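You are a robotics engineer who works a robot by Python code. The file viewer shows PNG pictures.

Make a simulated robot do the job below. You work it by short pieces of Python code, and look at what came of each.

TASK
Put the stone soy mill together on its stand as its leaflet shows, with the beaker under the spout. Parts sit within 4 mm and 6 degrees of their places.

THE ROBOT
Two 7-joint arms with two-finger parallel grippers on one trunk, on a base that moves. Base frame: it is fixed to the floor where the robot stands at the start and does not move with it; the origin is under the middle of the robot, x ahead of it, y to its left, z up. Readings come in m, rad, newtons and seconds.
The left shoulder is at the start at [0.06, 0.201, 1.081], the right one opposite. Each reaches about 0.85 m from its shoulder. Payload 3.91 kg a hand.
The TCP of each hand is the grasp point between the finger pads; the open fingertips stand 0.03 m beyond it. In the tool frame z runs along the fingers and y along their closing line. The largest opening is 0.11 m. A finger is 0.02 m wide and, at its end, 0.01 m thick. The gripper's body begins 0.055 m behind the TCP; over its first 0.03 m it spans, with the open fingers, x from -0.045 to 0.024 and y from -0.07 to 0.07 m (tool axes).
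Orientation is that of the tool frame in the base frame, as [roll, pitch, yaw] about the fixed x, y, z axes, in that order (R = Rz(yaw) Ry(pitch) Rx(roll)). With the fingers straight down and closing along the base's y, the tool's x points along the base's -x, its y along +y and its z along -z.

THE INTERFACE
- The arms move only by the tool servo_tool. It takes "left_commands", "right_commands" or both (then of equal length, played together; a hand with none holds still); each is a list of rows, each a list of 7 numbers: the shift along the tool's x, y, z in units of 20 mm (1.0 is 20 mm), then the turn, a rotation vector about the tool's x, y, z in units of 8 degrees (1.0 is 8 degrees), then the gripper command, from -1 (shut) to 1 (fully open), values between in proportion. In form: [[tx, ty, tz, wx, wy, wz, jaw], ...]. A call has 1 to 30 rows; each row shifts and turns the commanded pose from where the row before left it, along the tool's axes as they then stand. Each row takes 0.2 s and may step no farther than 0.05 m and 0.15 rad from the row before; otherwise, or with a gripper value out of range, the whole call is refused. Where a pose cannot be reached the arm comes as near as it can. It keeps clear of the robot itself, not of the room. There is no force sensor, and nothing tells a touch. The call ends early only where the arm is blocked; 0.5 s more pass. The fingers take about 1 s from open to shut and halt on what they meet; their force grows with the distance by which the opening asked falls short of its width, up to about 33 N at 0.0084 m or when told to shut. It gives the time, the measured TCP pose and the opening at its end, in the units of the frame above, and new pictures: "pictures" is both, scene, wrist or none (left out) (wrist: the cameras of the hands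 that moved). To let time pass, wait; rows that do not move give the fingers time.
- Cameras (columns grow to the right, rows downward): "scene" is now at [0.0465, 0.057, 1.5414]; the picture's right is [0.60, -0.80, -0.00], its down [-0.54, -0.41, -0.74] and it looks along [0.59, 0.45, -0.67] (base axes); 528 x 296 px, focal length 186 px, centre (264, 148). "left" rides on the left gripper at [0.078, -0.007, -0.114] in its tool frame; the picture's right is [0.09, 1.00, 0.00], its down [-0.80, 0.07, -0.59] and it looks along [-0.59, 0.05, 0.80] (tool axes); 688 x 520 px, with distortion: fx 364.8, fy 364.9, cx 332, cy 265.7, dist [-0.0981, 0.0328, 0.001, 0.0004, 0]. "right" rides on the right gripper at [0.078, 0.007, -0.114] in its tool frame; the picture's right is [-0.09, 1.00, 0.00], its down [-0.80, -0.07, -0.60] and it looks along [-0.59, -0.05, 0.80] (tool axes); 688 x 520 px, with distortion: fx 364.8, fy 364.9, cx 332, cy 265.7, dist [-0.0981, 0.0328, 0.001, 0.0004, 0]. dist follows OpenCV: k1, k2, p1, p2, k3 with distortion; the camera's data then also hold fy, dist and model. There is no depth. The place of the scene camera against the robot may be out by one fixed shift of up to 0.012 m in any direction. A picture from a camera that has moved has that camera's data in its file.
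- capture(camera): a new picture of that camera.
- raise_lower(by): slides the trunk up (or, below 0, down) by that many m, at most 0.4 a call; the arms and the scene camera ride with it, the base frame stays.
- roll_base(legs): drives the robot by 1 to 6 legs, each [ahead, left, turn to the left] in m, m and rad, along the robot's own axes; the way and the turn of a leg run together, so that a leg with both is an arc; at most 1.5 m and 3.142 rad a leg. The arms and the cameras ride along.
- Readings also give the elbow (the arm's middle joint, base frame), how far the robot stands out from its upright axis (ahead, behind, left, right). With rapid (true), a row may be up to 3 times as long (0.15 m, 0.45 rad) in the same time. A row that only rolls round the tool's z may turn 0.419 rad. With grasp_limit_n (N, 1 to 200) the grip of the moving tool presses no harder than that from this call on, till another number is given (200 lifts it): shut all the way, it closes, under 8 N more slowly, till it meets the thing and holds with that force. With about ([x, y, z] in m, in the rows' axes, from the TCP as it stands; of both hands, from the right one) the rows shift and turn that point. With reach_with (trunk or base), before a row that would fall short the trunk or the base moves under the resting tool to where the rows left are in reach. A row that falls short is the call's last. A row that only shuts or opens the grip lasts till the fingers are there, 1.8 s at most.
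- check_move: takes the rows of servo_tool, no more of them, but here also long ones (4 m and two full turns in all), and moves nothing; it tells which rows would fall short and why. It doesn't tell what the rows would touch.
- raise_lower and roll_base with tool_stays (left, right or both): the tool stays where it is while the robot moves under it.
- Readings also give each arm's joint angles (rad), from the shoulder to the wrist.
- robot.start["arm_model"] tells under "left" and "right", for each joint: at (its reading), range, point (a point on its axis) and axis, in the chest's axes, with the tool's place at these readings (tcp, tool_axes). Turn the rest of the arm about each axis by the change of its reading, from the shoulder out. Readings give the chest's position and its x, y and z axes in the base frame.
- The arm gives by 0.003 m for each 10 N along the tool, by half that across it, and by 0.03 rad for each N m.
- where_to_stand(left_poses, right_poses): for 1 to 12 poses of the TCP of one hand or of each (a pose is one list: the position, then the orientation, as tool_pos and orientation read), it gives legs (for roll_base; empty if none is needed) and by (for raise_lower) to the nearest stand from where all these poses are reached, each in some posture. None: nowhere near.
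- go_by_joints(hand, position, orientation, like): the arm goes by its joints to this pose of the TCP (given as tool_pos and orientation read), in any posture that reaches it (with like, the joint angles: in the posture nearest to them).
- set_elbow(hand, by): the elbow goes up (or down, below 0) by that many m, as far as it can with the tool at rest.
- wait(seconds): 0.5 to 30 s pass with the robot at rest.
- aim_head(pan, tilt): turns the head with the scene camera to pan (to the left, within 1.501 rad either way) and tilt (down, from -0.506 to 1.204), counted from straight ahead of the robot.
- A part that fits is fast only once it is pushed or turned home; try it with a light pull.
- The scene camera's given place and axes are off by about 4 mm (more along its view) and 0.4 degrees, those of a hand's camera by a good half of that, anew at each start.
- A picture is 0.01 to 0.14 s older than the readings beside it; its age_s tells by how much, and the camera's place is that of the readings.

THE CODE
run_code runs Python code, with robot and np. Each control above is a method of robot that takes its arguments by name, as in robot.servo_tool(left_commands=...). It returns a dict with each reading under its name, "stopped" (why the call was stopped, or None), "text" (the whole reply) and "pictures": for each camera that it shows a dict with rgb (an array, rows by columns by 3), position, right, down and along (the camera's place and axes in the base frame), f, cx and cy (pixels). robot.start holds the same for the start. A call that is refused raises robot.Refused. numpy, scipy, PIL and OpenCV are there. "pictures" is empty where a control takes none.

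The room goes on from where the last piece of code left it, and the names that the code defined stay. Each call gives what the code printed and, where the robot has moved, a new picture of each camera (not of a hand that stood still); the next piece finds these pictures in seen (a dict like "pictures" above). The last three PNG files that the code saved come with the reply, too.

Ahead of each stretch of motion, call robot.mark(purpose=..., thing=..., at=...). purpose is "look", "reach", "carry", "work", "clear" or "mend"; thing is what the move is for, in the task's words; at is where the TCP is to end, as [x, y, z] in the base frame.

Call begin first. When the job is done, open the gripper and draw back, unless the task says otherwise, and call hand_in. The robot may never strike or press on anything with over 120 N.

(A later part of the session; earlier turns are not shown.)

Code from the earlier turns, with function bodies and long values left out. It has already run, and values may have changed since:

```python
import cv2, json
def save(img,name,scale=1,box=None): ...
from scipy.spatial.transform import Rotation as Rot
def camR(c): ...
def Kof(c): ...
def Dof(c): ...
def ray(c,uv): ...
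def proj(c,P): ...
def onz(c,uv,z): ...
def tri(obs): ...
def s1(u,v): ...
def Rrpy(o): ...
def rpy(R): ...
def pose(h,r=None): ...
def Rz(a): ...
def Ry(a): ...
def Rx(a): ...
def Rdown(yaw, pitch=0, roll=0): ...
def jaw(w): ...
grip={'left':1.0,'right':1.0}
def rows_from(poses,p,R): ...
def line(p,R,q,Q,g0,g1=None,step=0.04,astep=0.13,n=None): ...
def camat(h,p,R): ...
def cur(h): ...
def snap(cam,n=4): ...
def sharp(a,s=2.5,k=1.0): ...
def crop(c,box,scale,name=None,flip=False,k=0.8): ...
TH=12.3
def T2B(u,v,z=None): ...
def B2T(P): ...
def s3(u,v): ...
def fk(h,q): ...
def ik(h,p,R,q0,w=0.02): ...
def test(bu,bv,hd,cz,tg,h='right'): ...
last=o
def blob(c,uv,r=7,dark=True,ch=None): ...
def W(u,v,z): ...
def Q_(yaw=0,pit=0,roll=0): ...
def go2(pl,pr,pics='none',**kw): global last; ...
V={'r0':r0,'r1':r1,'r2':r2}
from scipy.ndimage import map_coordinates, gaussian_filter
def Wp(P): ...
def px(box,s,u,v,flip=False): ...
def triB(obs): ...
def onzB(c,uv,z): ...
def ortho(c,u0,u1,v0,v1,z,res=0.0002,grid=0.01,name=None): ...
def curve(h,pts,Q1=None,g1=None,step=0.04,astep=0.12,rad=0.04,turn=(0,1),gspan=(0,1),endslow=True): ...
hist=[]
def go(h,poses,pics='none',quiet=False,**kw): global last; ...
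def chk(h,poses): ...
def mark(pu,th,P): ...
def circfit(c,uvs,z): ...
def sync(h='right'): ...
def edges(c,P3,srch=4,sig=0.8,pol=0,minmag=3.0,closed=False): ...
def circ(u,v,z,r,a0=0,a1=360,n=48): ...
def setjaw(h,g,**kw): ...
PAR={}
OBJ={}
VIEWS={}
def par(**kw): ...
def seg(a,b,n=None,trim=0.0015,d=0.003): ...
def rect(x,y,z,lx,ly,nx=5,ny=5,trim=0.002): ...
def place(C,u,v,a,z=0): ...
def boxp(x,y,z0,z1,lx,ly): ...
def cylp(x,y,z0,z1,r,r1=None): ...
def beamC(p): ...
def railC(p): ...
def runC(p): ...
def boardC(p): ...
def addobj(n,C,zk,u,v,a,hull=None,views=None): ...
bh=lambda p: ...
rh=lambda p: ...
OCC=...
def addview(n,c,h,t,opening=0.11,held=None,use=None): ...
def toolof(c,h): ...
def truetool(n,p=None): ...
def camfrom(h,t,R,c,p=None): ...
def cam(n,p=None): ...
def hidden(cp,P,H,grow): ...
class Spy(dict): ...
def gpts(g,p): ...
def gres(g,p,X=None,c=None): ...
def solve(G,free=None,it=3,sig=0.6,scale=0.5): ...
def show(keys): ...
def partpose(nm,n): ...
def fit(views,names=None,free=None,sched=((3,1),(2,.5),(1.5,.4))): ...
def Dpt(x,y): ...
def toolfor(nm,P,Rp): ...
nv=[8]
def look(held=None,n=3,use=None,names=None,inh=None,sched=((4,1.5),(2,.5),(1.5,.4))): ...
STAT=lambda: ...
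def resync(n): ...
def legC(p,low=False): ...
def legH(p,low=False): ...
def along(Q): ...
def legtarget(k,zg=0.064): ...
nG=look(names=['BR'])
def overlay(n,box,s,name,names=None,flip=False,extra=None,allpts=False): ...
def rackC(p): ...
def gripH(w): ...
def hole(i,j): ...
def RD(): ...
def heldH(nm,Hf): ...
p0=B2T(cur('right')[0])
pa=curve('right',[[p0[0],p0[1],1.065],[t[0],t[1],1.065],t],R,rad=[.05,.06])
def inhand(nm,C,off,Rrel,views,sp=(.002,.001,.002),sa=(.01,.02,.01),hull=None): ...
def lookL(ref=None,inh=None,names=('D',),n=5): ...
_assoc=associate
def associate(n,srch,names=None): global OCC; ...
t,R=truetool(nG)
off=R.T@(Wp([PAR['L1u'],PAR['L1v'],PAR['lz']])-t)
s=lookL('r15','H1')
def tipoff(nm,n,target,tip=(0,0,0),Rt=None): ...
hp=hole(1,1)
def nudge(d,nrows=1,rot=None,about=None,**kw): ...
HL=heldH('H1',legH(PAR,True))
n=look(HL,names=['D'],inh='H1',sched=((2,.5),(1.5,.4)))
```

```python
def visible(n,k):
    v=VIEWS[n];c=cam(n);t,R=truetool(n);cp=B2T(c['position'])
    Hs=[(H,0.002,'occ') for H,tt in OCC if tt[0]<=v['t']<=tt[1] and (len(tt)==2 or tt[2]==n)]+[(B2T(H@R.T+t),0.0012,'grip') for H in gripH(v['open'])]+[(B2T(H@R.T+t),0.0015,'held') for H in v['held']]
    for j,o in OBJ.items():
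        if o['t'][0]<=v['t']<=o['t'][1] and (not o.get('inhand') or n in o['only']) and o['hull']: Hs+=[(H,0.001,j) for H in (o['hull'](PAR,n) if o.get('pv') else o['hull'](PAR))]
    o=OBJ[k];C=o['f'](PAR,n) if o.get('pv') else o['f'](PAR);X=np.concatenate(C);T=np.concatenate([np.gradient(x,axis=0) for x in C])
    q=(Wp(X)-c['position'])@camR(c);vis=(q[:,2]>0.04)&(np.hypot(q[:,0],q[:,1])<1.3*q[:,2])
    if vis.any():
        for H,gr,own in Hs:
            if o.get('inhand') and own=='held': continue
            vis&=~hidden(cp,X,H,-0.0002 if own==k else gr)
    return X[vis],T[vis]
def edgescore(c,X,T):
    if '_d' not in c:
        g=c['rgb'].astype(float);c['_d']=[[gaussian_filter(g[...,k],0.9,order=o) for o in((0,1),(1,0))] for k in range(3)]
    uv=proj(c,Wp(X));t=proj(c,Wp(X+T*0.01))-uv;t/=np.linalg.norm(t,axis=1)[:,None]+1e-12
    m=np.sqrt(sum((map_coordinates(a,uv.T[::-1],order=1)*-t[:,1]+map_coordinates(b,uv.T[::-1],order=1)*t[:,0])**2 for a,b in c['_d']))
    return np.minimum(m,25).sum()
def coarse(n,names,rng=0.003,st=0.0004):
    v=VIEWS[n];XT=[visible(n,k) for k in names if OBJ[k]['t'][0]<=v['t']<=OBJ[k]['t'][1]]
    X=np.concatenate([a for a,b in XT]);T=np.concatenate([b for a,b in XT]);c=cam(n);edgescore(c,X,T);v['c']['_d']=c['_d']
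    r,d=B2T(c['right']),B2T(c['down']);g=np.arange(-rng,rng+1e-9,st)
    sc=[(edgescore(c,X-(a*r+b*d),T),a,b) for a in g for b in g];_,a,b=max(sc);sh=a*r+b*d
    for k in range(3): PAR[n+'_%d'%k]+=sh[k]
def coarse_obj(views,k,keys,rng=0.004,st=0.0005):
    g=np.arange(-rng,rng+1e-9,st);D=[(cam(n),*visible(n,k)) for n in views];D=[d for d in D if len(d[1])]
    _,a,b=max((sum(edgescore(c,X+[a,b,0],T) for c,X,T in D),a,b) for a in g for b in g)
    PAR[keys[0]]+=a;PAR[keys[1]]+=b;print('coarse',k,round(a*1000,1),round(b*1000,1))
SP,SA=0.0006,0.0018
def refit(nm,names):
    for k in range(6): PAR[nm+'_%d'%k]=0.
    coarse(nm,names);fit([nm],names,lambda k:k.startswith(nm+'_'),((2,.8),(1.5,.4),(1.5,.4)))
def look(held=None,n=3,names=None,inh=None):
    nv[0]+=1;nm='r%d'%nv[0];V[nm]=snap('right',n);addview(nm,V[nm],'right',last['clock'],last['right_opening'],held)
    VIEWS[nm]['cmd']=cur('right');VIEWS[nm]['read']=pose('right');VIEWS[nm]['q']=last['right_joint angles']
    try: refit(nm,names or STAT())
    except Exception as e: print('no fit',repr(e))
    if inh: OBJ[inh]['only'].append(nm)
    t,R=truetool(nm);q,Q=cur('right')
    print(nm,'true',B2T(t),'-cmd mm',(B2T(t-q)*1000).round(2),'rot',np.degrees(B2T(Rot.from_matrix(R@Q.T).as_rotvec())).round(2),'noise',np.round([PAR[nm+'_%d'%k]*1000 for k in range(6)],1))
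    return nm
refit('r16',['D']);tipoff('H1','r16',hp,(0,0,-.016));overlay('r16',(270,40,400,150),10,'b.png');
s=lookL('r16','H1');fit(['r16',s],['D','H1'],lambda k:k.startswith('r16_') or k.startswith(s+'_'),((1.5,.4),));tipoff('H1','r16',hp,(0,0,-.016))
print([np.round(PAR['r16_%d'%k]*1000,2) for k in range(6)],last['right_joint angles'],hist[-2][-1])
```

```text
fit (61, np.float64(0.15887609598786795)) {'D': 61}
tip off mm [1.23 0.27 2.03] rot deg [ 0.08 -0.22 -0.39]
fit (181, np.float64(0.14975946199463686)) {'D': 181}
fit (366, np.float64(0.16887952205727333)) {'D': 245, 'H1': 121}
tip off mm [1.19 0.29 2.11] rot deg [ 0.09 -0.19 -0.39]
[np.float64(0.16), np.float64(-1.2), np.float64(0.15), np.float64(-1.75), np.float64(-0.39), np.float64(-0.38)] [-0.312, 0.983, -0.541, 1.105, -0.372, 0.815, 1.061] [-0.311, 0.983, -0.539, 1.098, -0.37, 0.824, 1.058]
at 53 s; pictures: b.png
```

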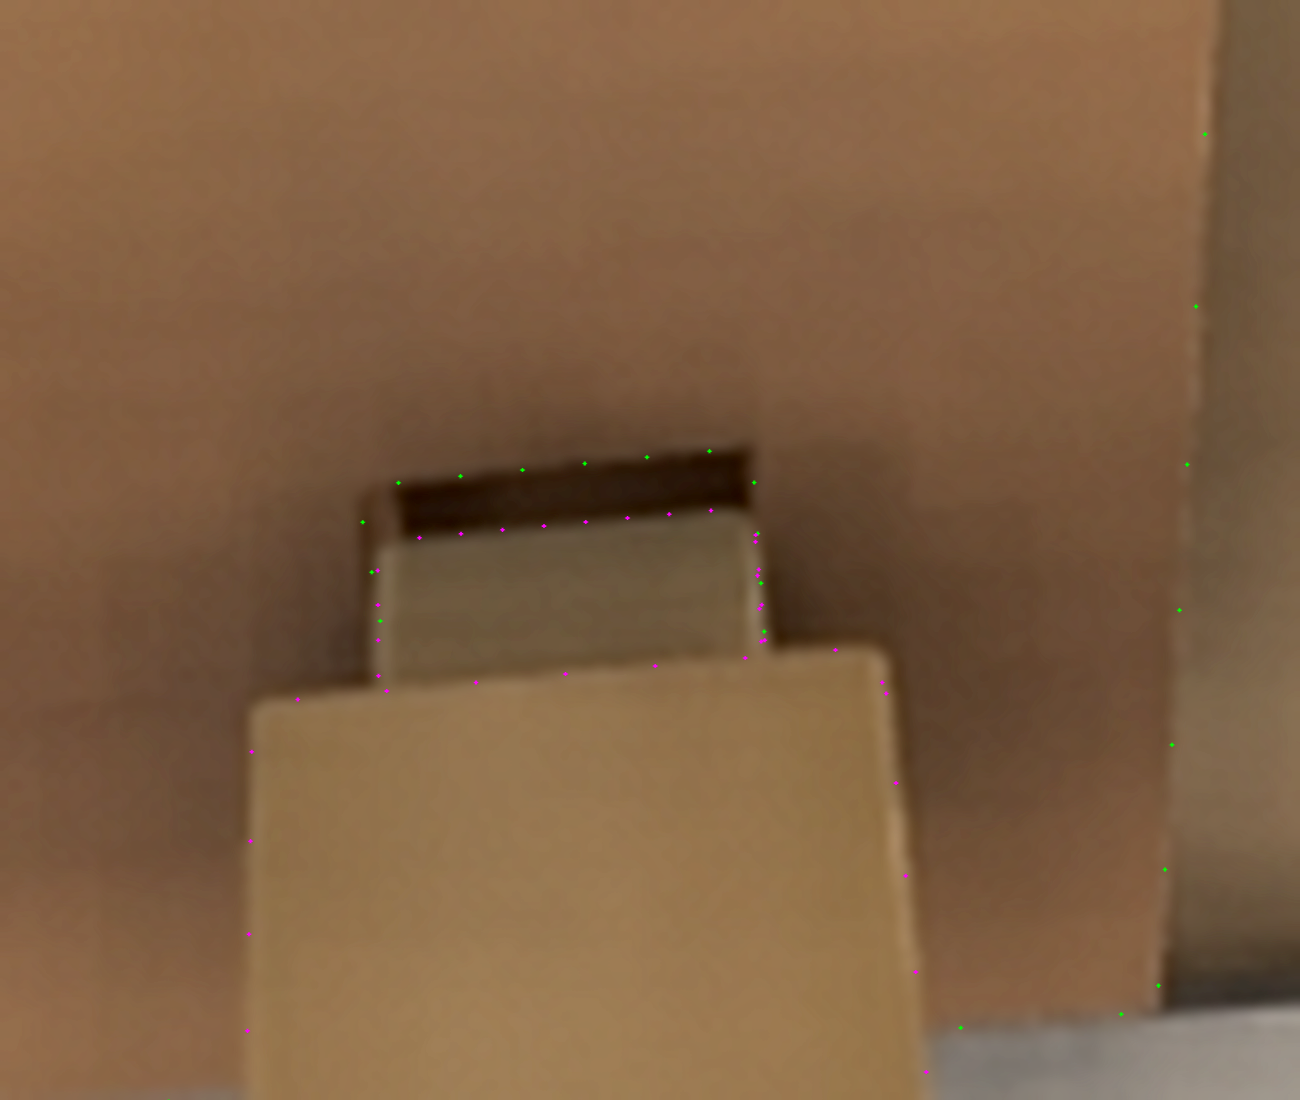

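```python
nudge([-1.2,-0.3,-1.0],2)
n=look(HL,names=['D'],inh='H1');tipoff('H1',n,hp,(0,0,-.016));overlay(n,(270,40,400,150),10,'b.png');print(last['right_joint angles'])
```

```text
right t 53.4 at [0.7276 0.5886 0.9681] err mm [ 0.8 -0.3 -2.6] rot [-0.03 -0.48 -0.23] open 0.0275
fit (56, np.float64(0.1214784783593101)) {'D': 56}
r17 true [0.728  0.5891 0.9684] -cmd mm [ 1.23  0.22 -2.37] rot [-0.08 -0.5  -0.32] noise [-0.5 -0.1 -0.6  0.7  0.1 -0.7]
tip off mm [-0.5  -1.09  0.27] rot deg [ 0.08 -0.18 -0.39]
[-0.316, 0.981, -0.543, 1.117, -0.374, 0.808, 1.065]
at 53 s; pictures: scene, b.png
```

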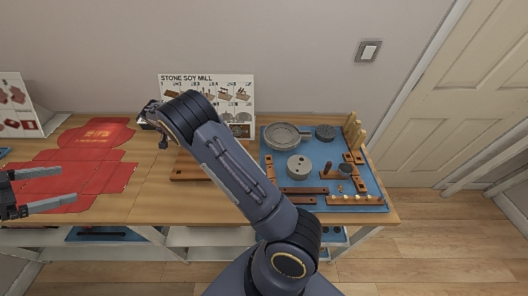

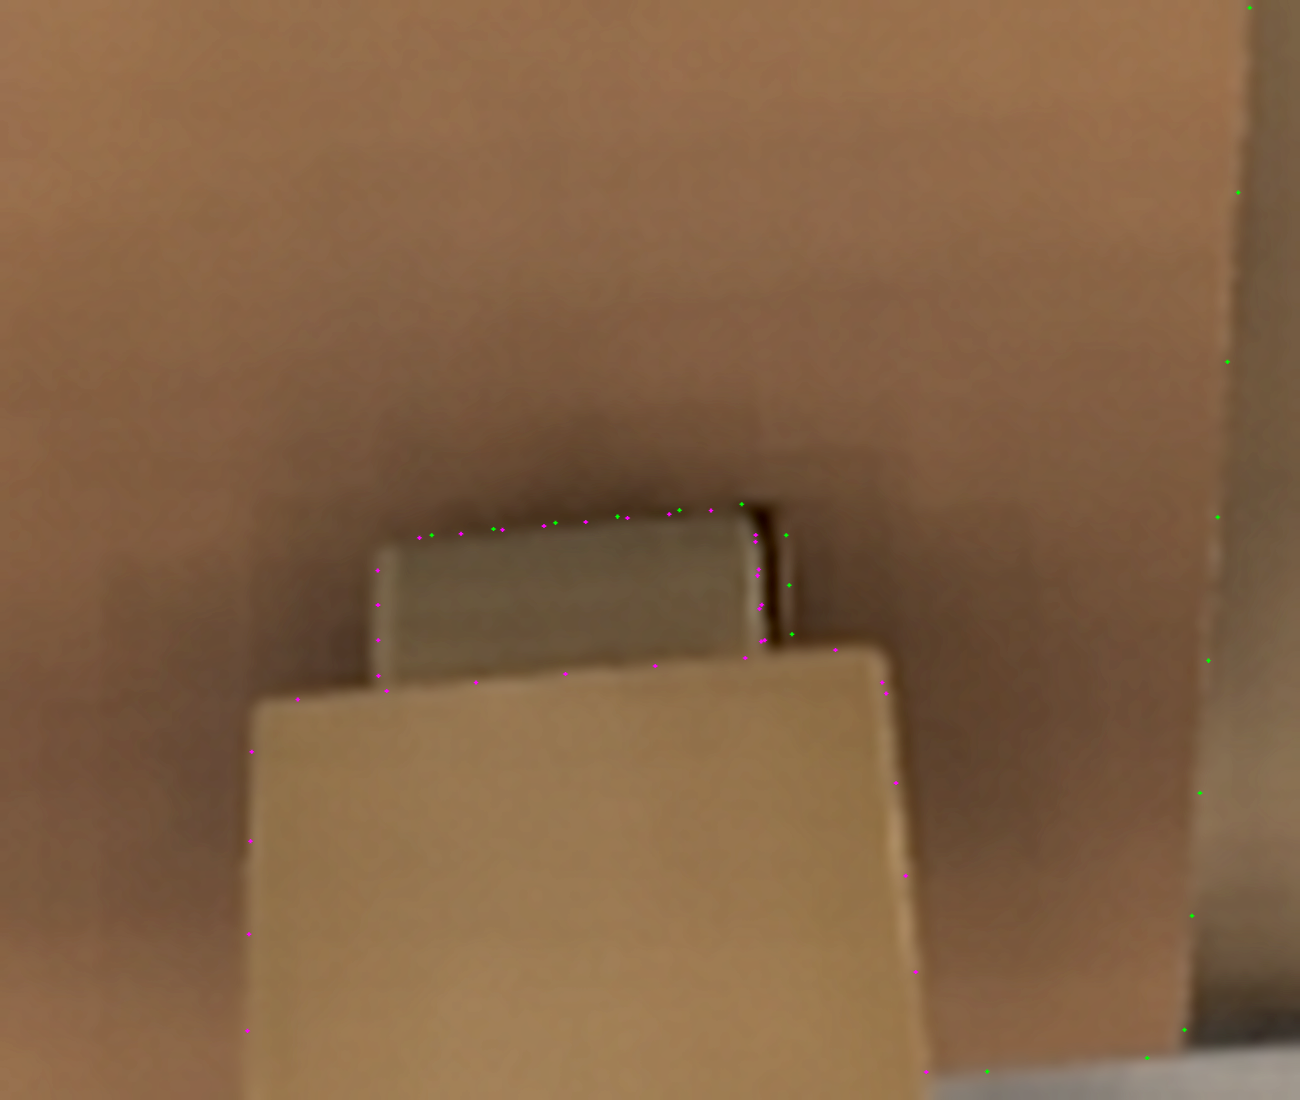

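```python
def rel(ds,**kw):
    p,R=cur('right');return go('right',[(p+Wp(np.array(d,float)/1000),R,grip['right']) for d in ds],**kw)
rel([[.4,.9,0],[.4,.9,-.5],[.4,.9,-2],[.4,.9,-4]])
n=look(HL,names=['D'],inh='H1');tipoff('H1',n,hp,(0,0,-.016));overlay(n,(270,40,400,150),10,'b.png');print(last['right_joint angles'])
```

```text
right t 54.7 at [0.7279 0.5912 0.9646] err mm [ 0.7  1.4 -2.1] rot [-0.03 -0.48 -0.23] open 0.0275
fit (55, np.float64(0.11955530296194088)) {'D': 55}
r18 true [0.7294 0.5905 0.9648] -cmd mm [ 2.18  0.69 -1.94] rot [-0.06 -0.44 -0.33] noise [-1.  -0.5 -1.   0.8  0.6 -1. ]
tip off mm [ 0.78  0.32 -3.31] rot deg [ 0.11 -0.12 -0.4 ]
[-0.311, 0.991, -0.541, 1.108, -0.372, 0.806, 1.066]
at 55 s; pictures: scene, right, b.png
```

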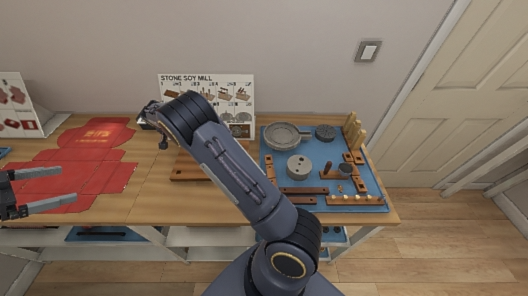

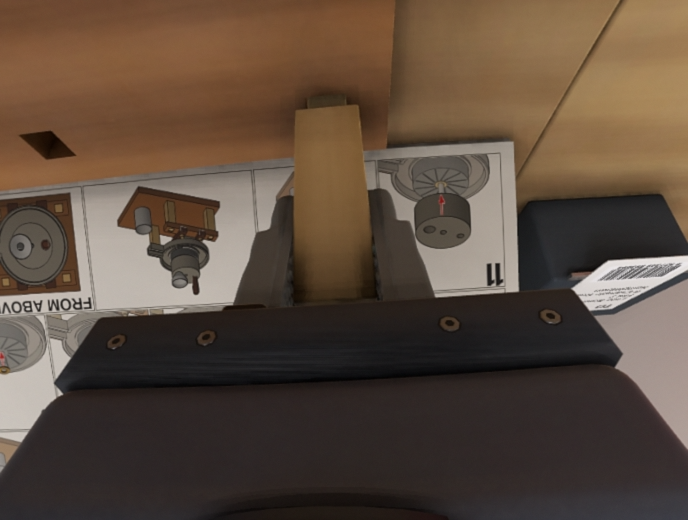

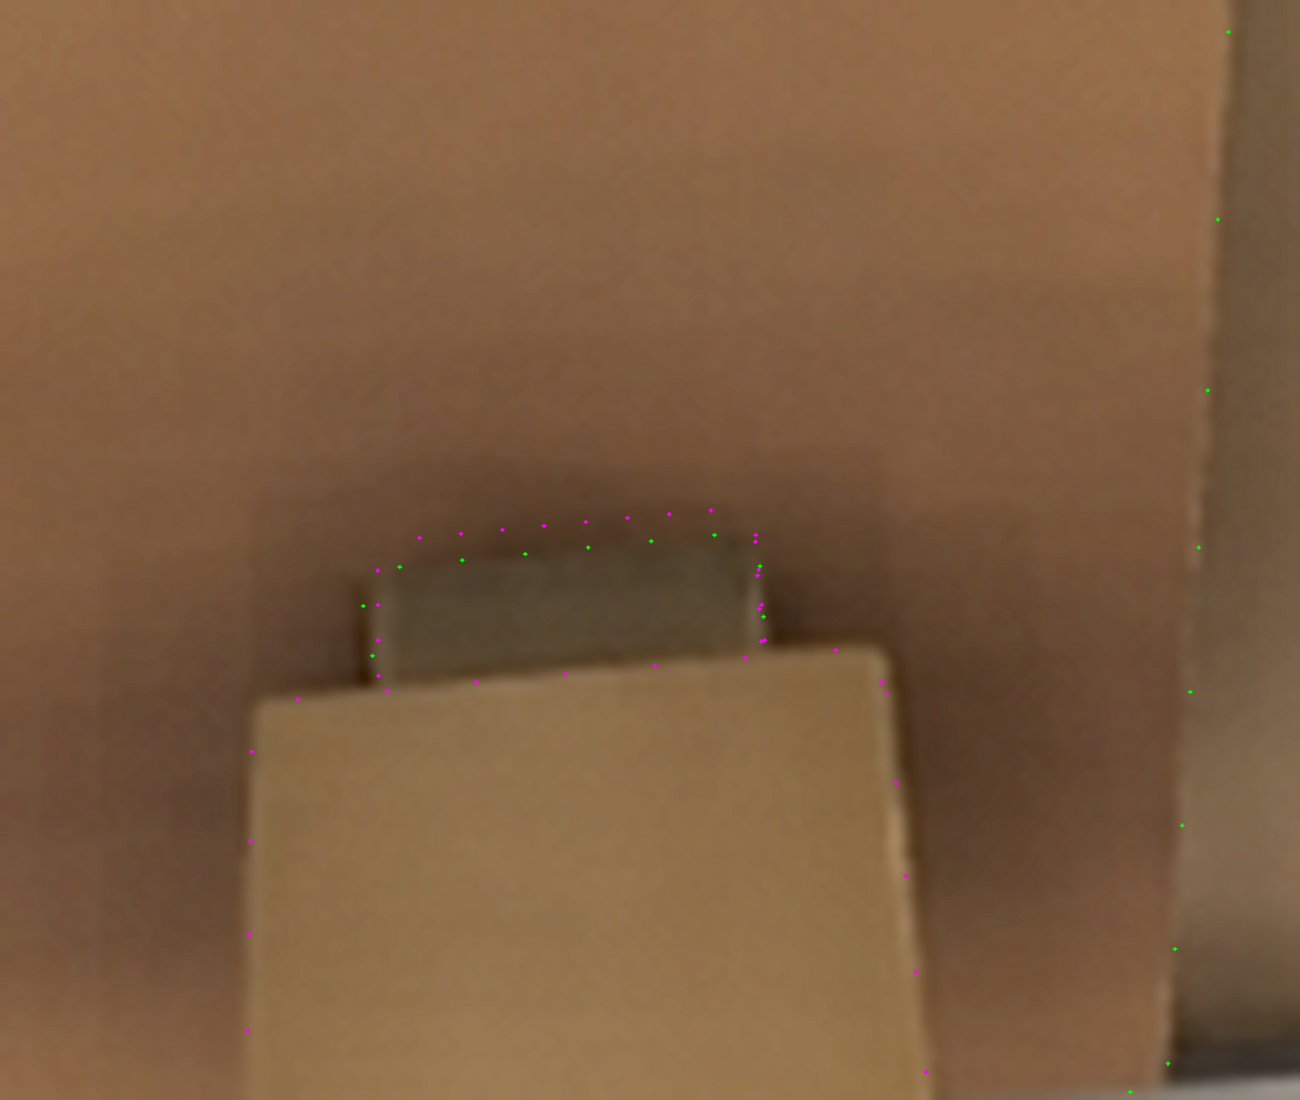

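```python
mark('work','leg',B2T(cur('right')[0])-[0,0,.013])
rel([[-.4,-.1,-4],[-.5,-.2,-8],[-.5,-.2,-12],[-.5,-.2,-15],[-.5,-.2,-18],[-.5,-.2,-18]])
n=look(HL,names=['D'],inh='H1');tipoff('H1',n,hp,(0,0,0));overlay(n,(230,0,480,330),4,'b.png');
s=lookL(n,'H1');overlay(s,(360,40,470,200),8,'a.png',flip=True);
```

```text
right t 56.0 at [0.7282 0.5908 0.9524] err mm [1.5 1.2 3.7] rot [-0.03 -0.36 -0.12] open 0.0275
fit (51, np.float64(0.09262830494623732)) {'D': 51}
r19 true [0.7286 0.5905 0.9529] -cmd mm [1.9  0.85 4.14] rot [-0.06 -0.38 -0.19] noise [ 0.3 -0.1  0.5  0.1 -0.5 -0. ]
tip off mm [-0.11  0.25  0.77] rot deg [ 0.1  -0.06 -0.26]
fit (161, np.float64(0.13234336848627198)) {'D': 161}
at 56 s; pictures: scene, right, b.png, a.png
```

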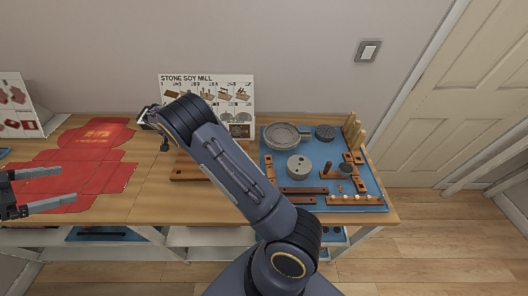

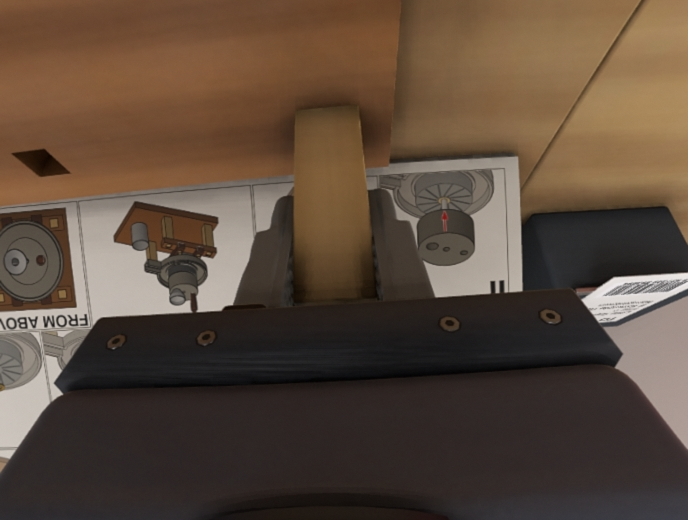

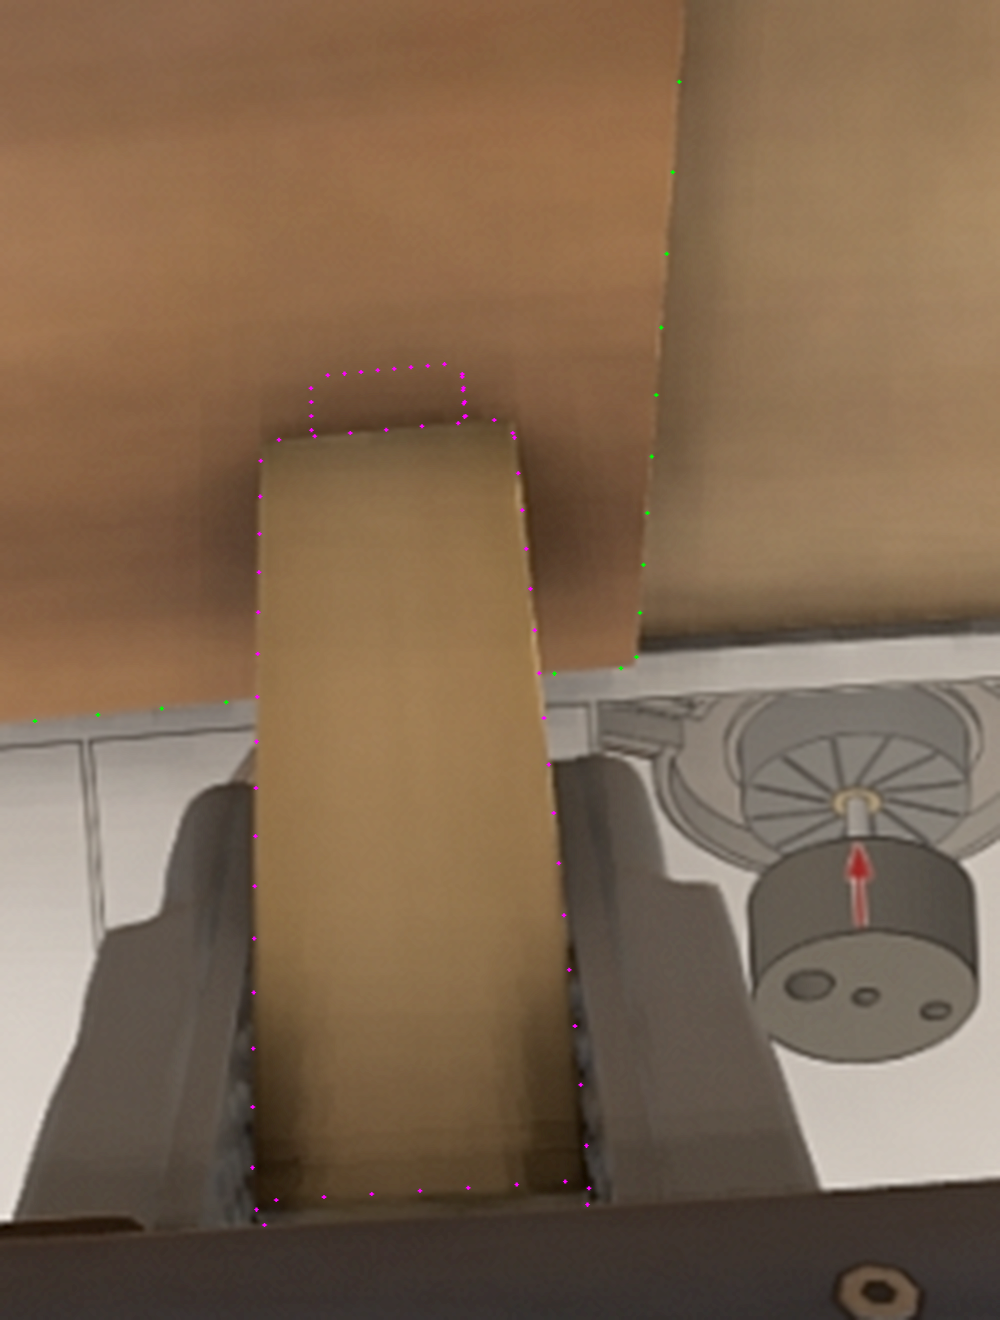

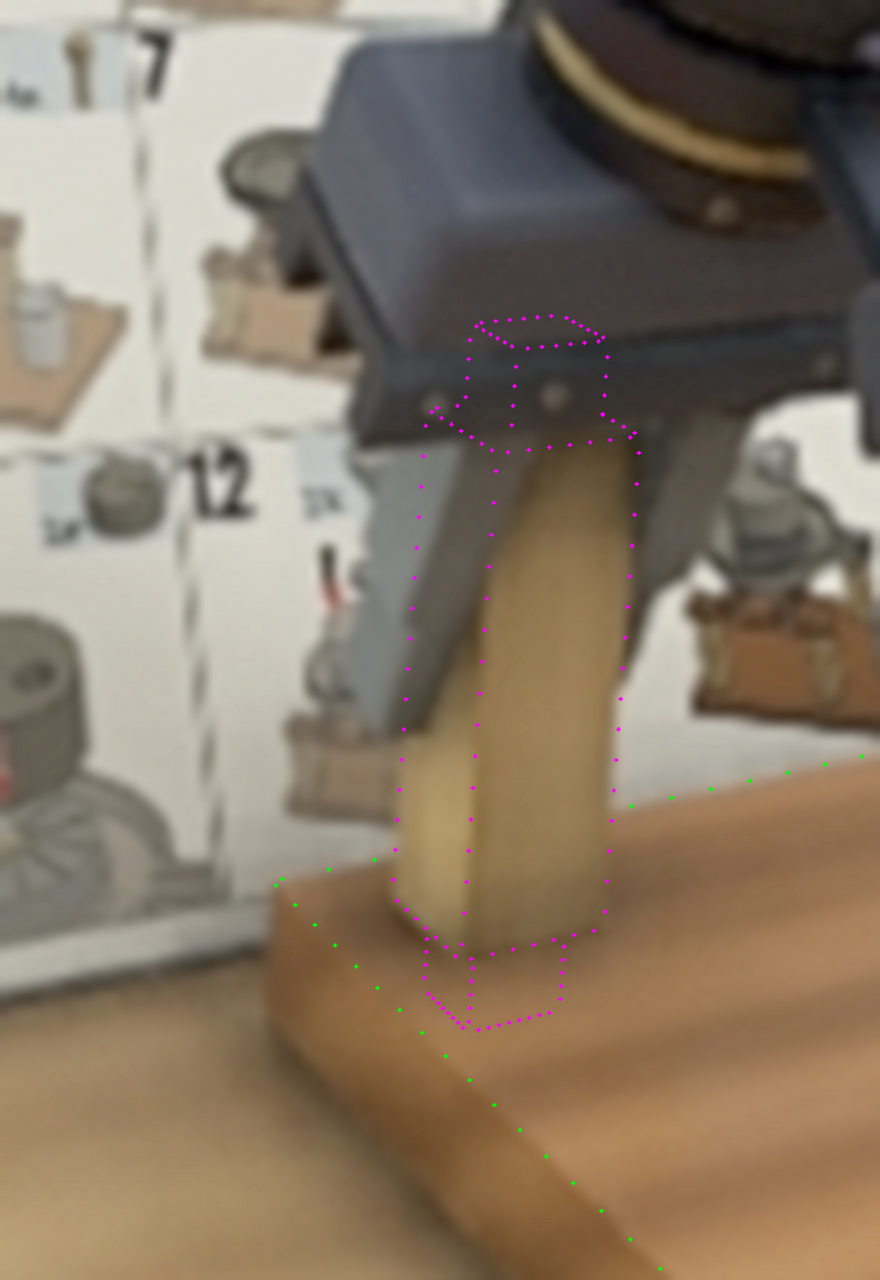

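```python
rel([[0,0,4],[0,0,8.2],[0,0,8.2]])
n=look(HL,names=['D'],inh='H1');tipoff('H1',n,hp,(0,0,0));overlay(n,(230,0,480,330),4,'b.png');
```

```text
right t 56.8 at [0.7283 0.5899 0.9543] err mm [ 1.6  0.3 -2.6] rot [ 0.02 -0.3  -0.09] open 0.0275
fit (54, np.float64(0.12170036616397698)) {'D': 54}
r20 true [0.7289 0.5897 0.9543] -cmd mm [ 2.28  0.09 -2.62] rot [ 0.02 -0.2  -0.18] noise [-0.9 -0.5 -0.6  1.2  0.4 -1.5]
tip off mm [ 0.05 -0.42  2.21] rot deg [ 0.19  0.13 -0.25]
at 57 s; pictures: scene, b.png
```

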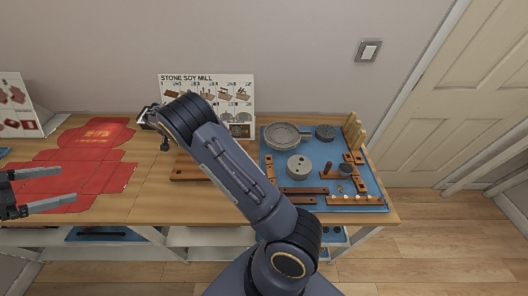

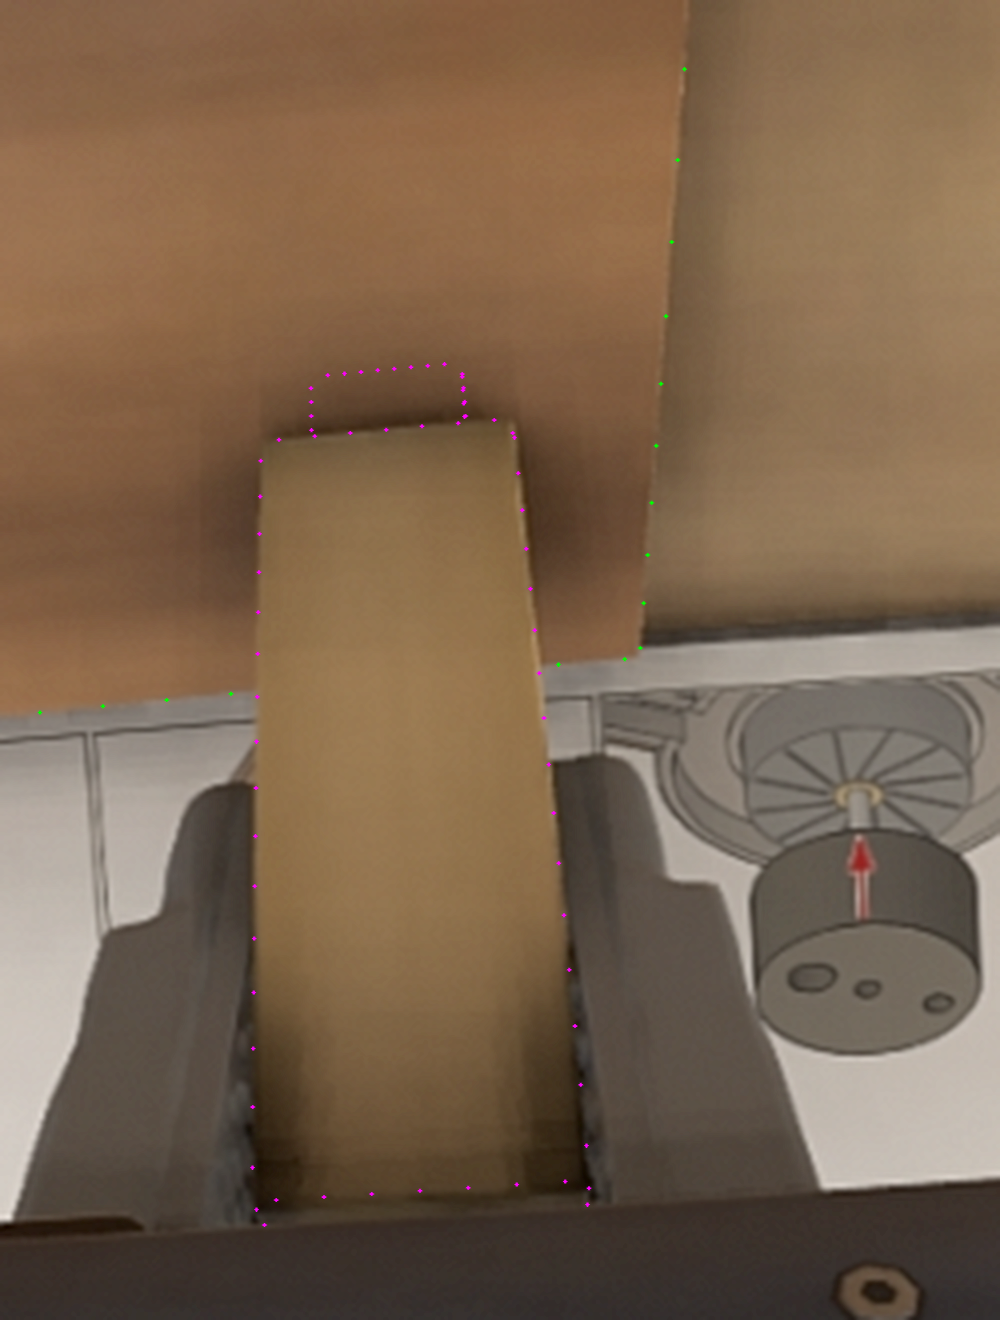

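```python
rel([[0,0,3],[0,0,3]])
n=look(HL,names=['D'],inh='H1');tipoff('H1',n,hp,(0,0,0));overlay(n,(230,0,480,330),4,'b.png');
s=lookL(n,'H1');overlay(s,(360,40,470,200),8,'a.png',flip=True);
```

```text
right t 57.2 at [0.7291 0.59   0.9593] err mm [ 2.5  0.4 -0.6] rot [ 0.02 -0.3  -0.15] open 0.0275
fit (57, np.float64(0.0952725273006925)) {'D': 57}
r21 true [0.729  0.5898 0.9583] -cmd mm [ 2.31  0.19 -1.58] rot [-0.03 -0.29 -0.27] noise [-0.8 -0.6 -0.7  0.4  0.5 -0.6]
tip off mm [ 0.2  -0.38  6.25] rot deg [ 0.14  0.03 -0.34]
fit (171, np.float64(0.11225093603242241)) {'D': 171}
at 57 s; pictures: scene, right, b.png, a.png
```

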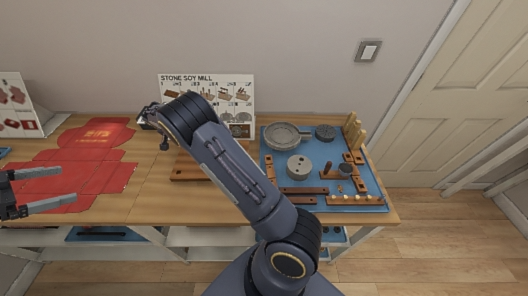

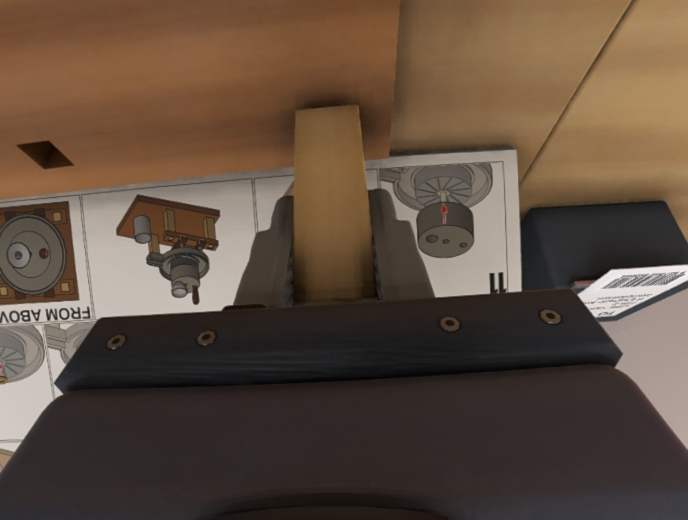

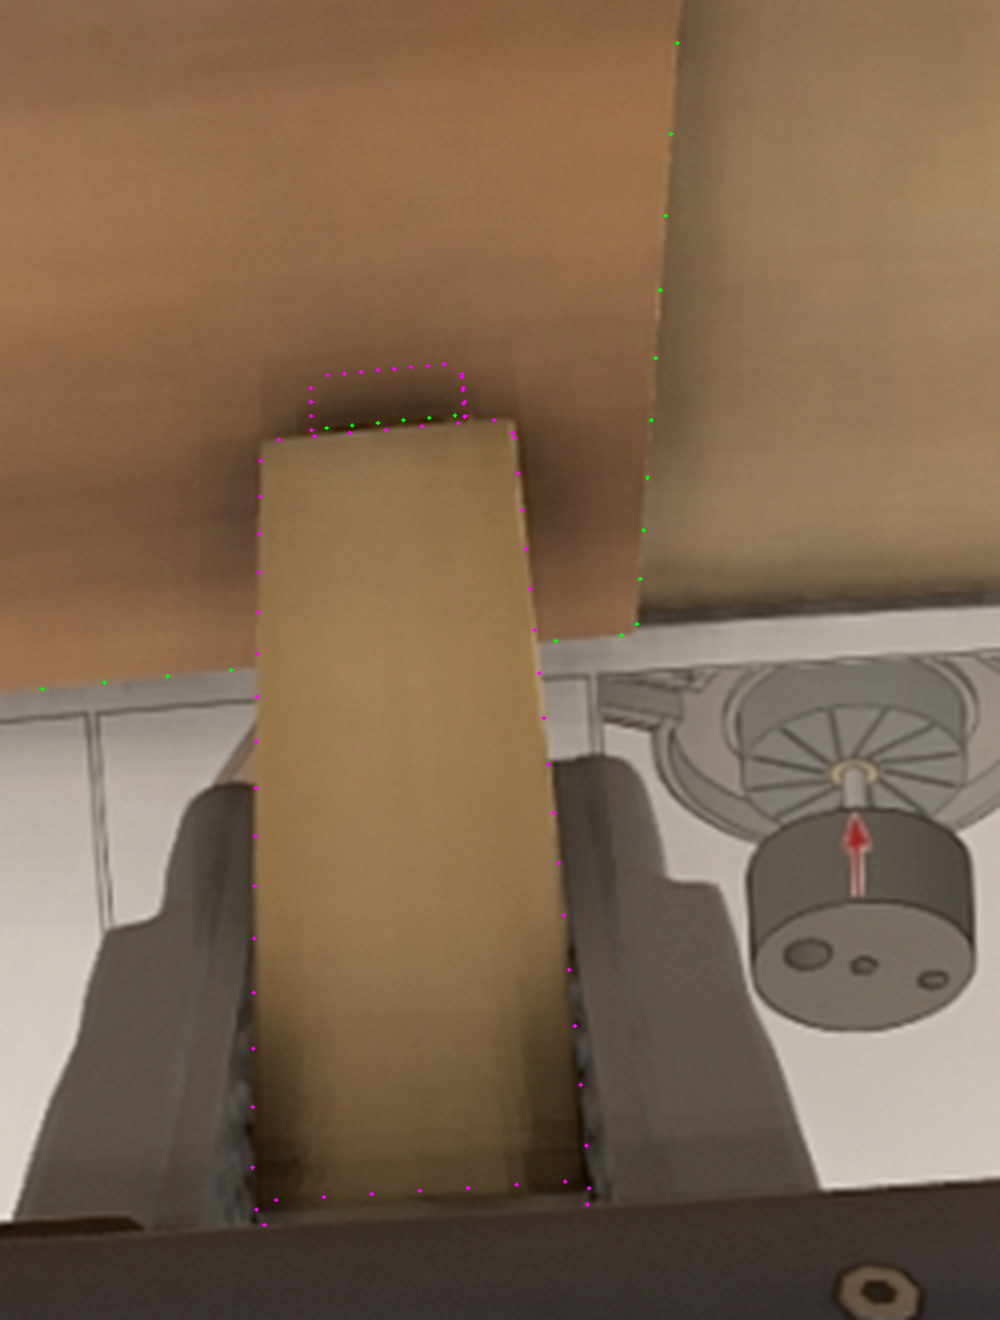

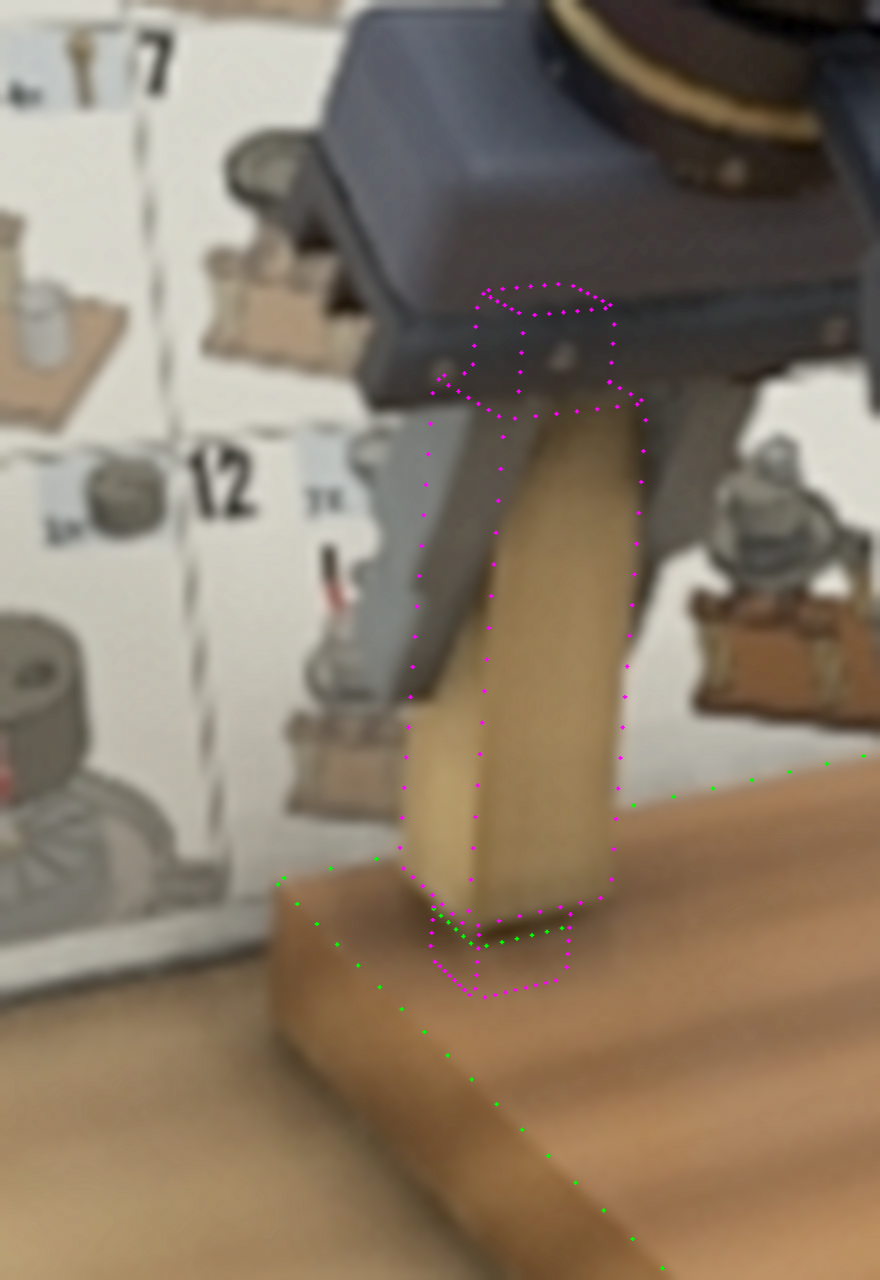

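```python
rel([[0,0,6],[0,0,14],[0,0,14],[0,0,11],[0,0,9],[0,0,6],[0,0,4]])
n=look(HL,names=['D'],inh='H1');d=tipoff('H1',n,hp,(0,0,0))
if d[2]<13:
    rel([[0,0,-4],[0,0,-9],[0,0,-13],[0,0,-17],[0,0,-20],[0,0,-20],[0,0,-20]])
    n=look(HL,names=['D'],inh='H1');d=tipoff('H1',n,hp,(0,0,0))
overlay(n,(230,0,480,330),4,'b.png');
```

```text
right t 58.9 at [0.7286 0.5903 0.9624] err mm [ 1.9  0.7 -1.5] rot [-0.08 -0.3  -0.14] open 0.0275
fit (57, np.float64(0.10793203400606324)) {'D': 57}
r22 true [0.7292 0.59   0.9625] -cmd mm [ 2.51  0.41 -1.44] rot [-0.13 -0.17 -0.3 ] noise [-0.4 -1.5 -0.1 -0.9 -0.2 -0.2]
tip off mm [ 0.26 -0.27 10.39] rot deg [ 0.04  0.16 -0.37]
right t 60.4 at [0.7293 0.5906 0.9532] err mm [2.6 1.  9.3] rot [-0.03 -0.48 -0.06] open 0.0275
fit (54, np.float64(0.13819597611105777)) {'D': 54}
r23 true [0.7286 0.5902 0.9529] -cmd mm [1.9  0.61 9.03] rot [-0.07 -0.41 -0.19] noise [ 0.  -0.3 -0.7  0.5 -0.2  0.6]
tip off mm [-0.08 -0.    0.86] rot deg [ 0.1  -0.09 -0.26]
at 60 s; pictures: scene, right, b.png
```

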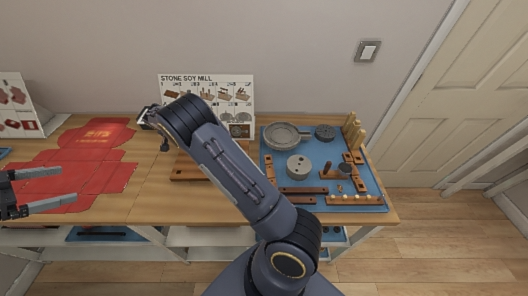

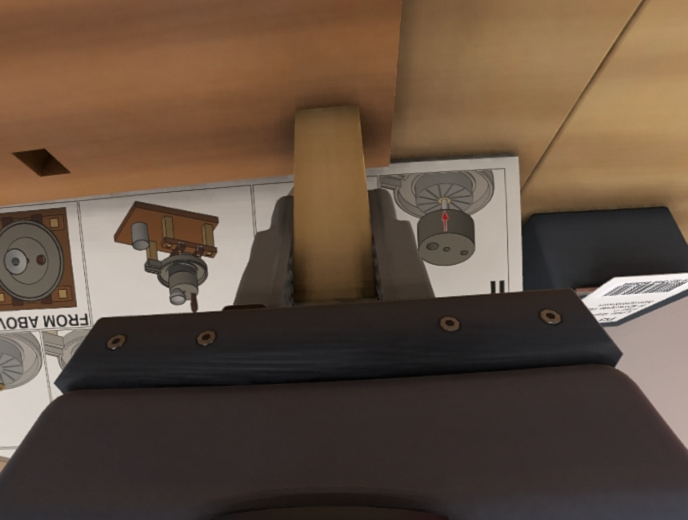

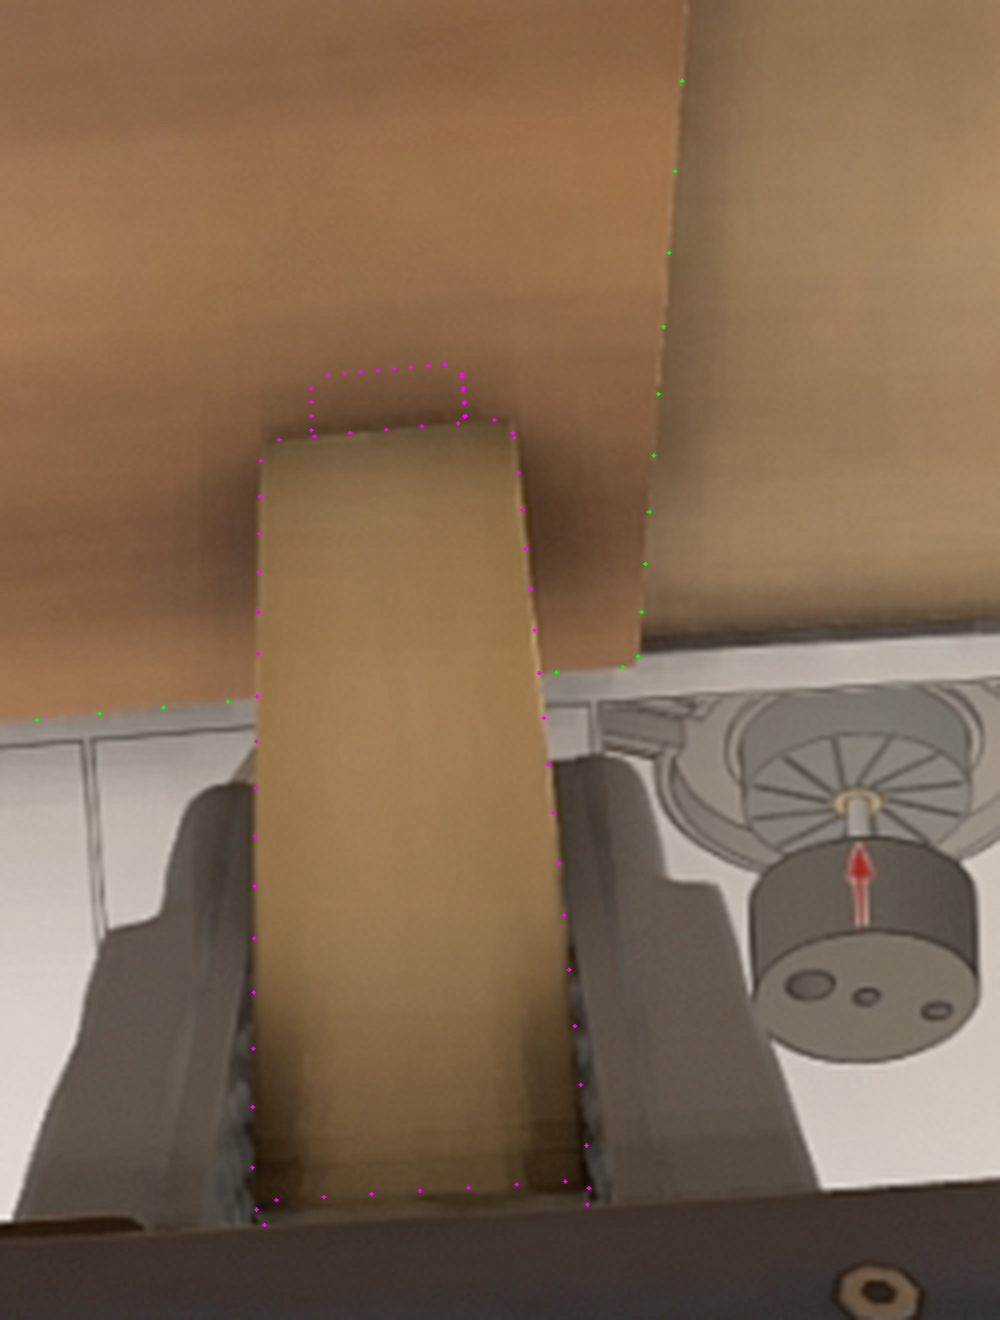

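```python
rel([[0,0,6],[0,0,11],[0,0,13.3],[0,0,13.3]])
n=look(HL,names=['D'],inh='H1');d=tipoff('H1',n,hp,(0,0,0))
```

```text
right t 61.6 at [0.7285 0.5899 0.9561] err mm [ 1.8  0.3 -1.1] rot [-0.13 -0.19 -0.11] open 0.0275
fit (56, np.float64(0.13733896642583238)) {'D': 56}
r24 true [0.729  0.5898 0.955 ] -cmd mm [ 2.35  0.18 -2.18] rot [-0.07 -0.26 -0.23] noise [ 0.1  0.9  0.9  0.9 -0.6 -0.9]
tip off mm [ 0.19 -0.43  2.95] rot deg [ 0.1   0.07 -0.29]
at 62 s; pictures: scene
```

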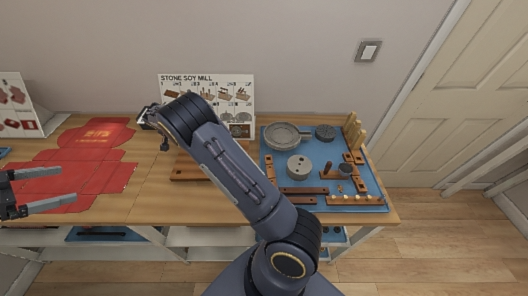

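```python
FREE=['r12','r14','r15','r16','r17','r18','r22']
def errat(P,Q=None):
    ws=[];es=[]
    for i,n in enumerate(FREE):
        t,R=truetool(n);q,Qc=VIEWS[n]['cmd'];d=np.linalg.norm(B2T(q)-P)
        if Q is not None: d=np.hypot(d,0.12*Rot.from_matrix(Q@Qc.T).magnitude())
        ws.append(1/(d+0.04)**3);es.append(np.r_[B2T(t-q),B2T(Rot.from_matrix(R@Qc.T).as_rotvec())])
    return np.average(es,0,ws)
def aim(P,Q):
    e=errat(np.array(P),Q);return np.array(P)-e[:3],Rot.from_rotvec(-Wp(e[3:])).as_matrix()@Q
def here(): return B2T(cur('right')[0])
rel([[0,0,-3],[0,0,-5]])
mark('clear','leg',here()+[-.04,0,.08])
p,R=cur('right');go('right',[(p+[0,0,.002],R,jaw(0.055))]*2)
par(sz=(.889,.002))
addobj('S3',legC,'sz',*hole(1,1)[:2],1.1,legH,[last['clock'],1e9])
for k,u in(('L3',.7814),('L4',.8434)):
    PAR[k+'u']=u;PAR[k+'v']=-.1741;PAR[k+'a']=0
PAR['L2a']=0
def toleg(k,back=0.05):
    g,Q=legtarget(k,0.0625);gc,Qc=aim(g,Q);a=along(Q);p0=here()
    pa=curve('right',[p0-a*0.115,gc-a*0.125,gc-a*back],Qc,jaw(0.055),rad=[.04,.05])
    mark('reach','leg',g)
    if chk('right',pa): go('right',pa)
    return look(names=['BR','RK','RK1','RK2','RK3',k])
n=toleg('L2');overlay(n,(170,0,520,330),4,'a.png');
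s=lookL(names=['D','S3']);overlay(s,(200,0,480,200),5,'b.png',flip=True);
```

```text
right t 62.2 at [0.73   0.5907 0.9525] err mm [3.3 1.1 0.3] rot [-0.13 -0.19 -0.11] open 0.0275
right t 63.1 at [0.7282 0.5904 0.9525] err mm [ 1.5  0.8 -1.7] rot [-0.13 -0.13 -0.11] open 0.0554
right t 68.9 at [ 0.6971 -0.1738  0.9921] err mm [-0.8 -0.1 -0.9] rot [-0.36 -0.24 -0.3 ] open 0.0554
fit (160, np.float64(0.17473988860319567)) {'BR': 27, 'L2': 87, 'RK': 46}
r25 true [ 0.6974 -0.1749  0.9913] -cmd mm [-0.46 -1.22 -1.71] rot [-0.33 -0.26 -0.32] noise [ 0.1 -0.4  0.2 -1.1 -0.1 -0.6]
fit (274, np.float64(0.1887894035858329)) {'D': 172, 'S3': 102}
at 69 s; pictures: scene, right, a.png, b.png
```

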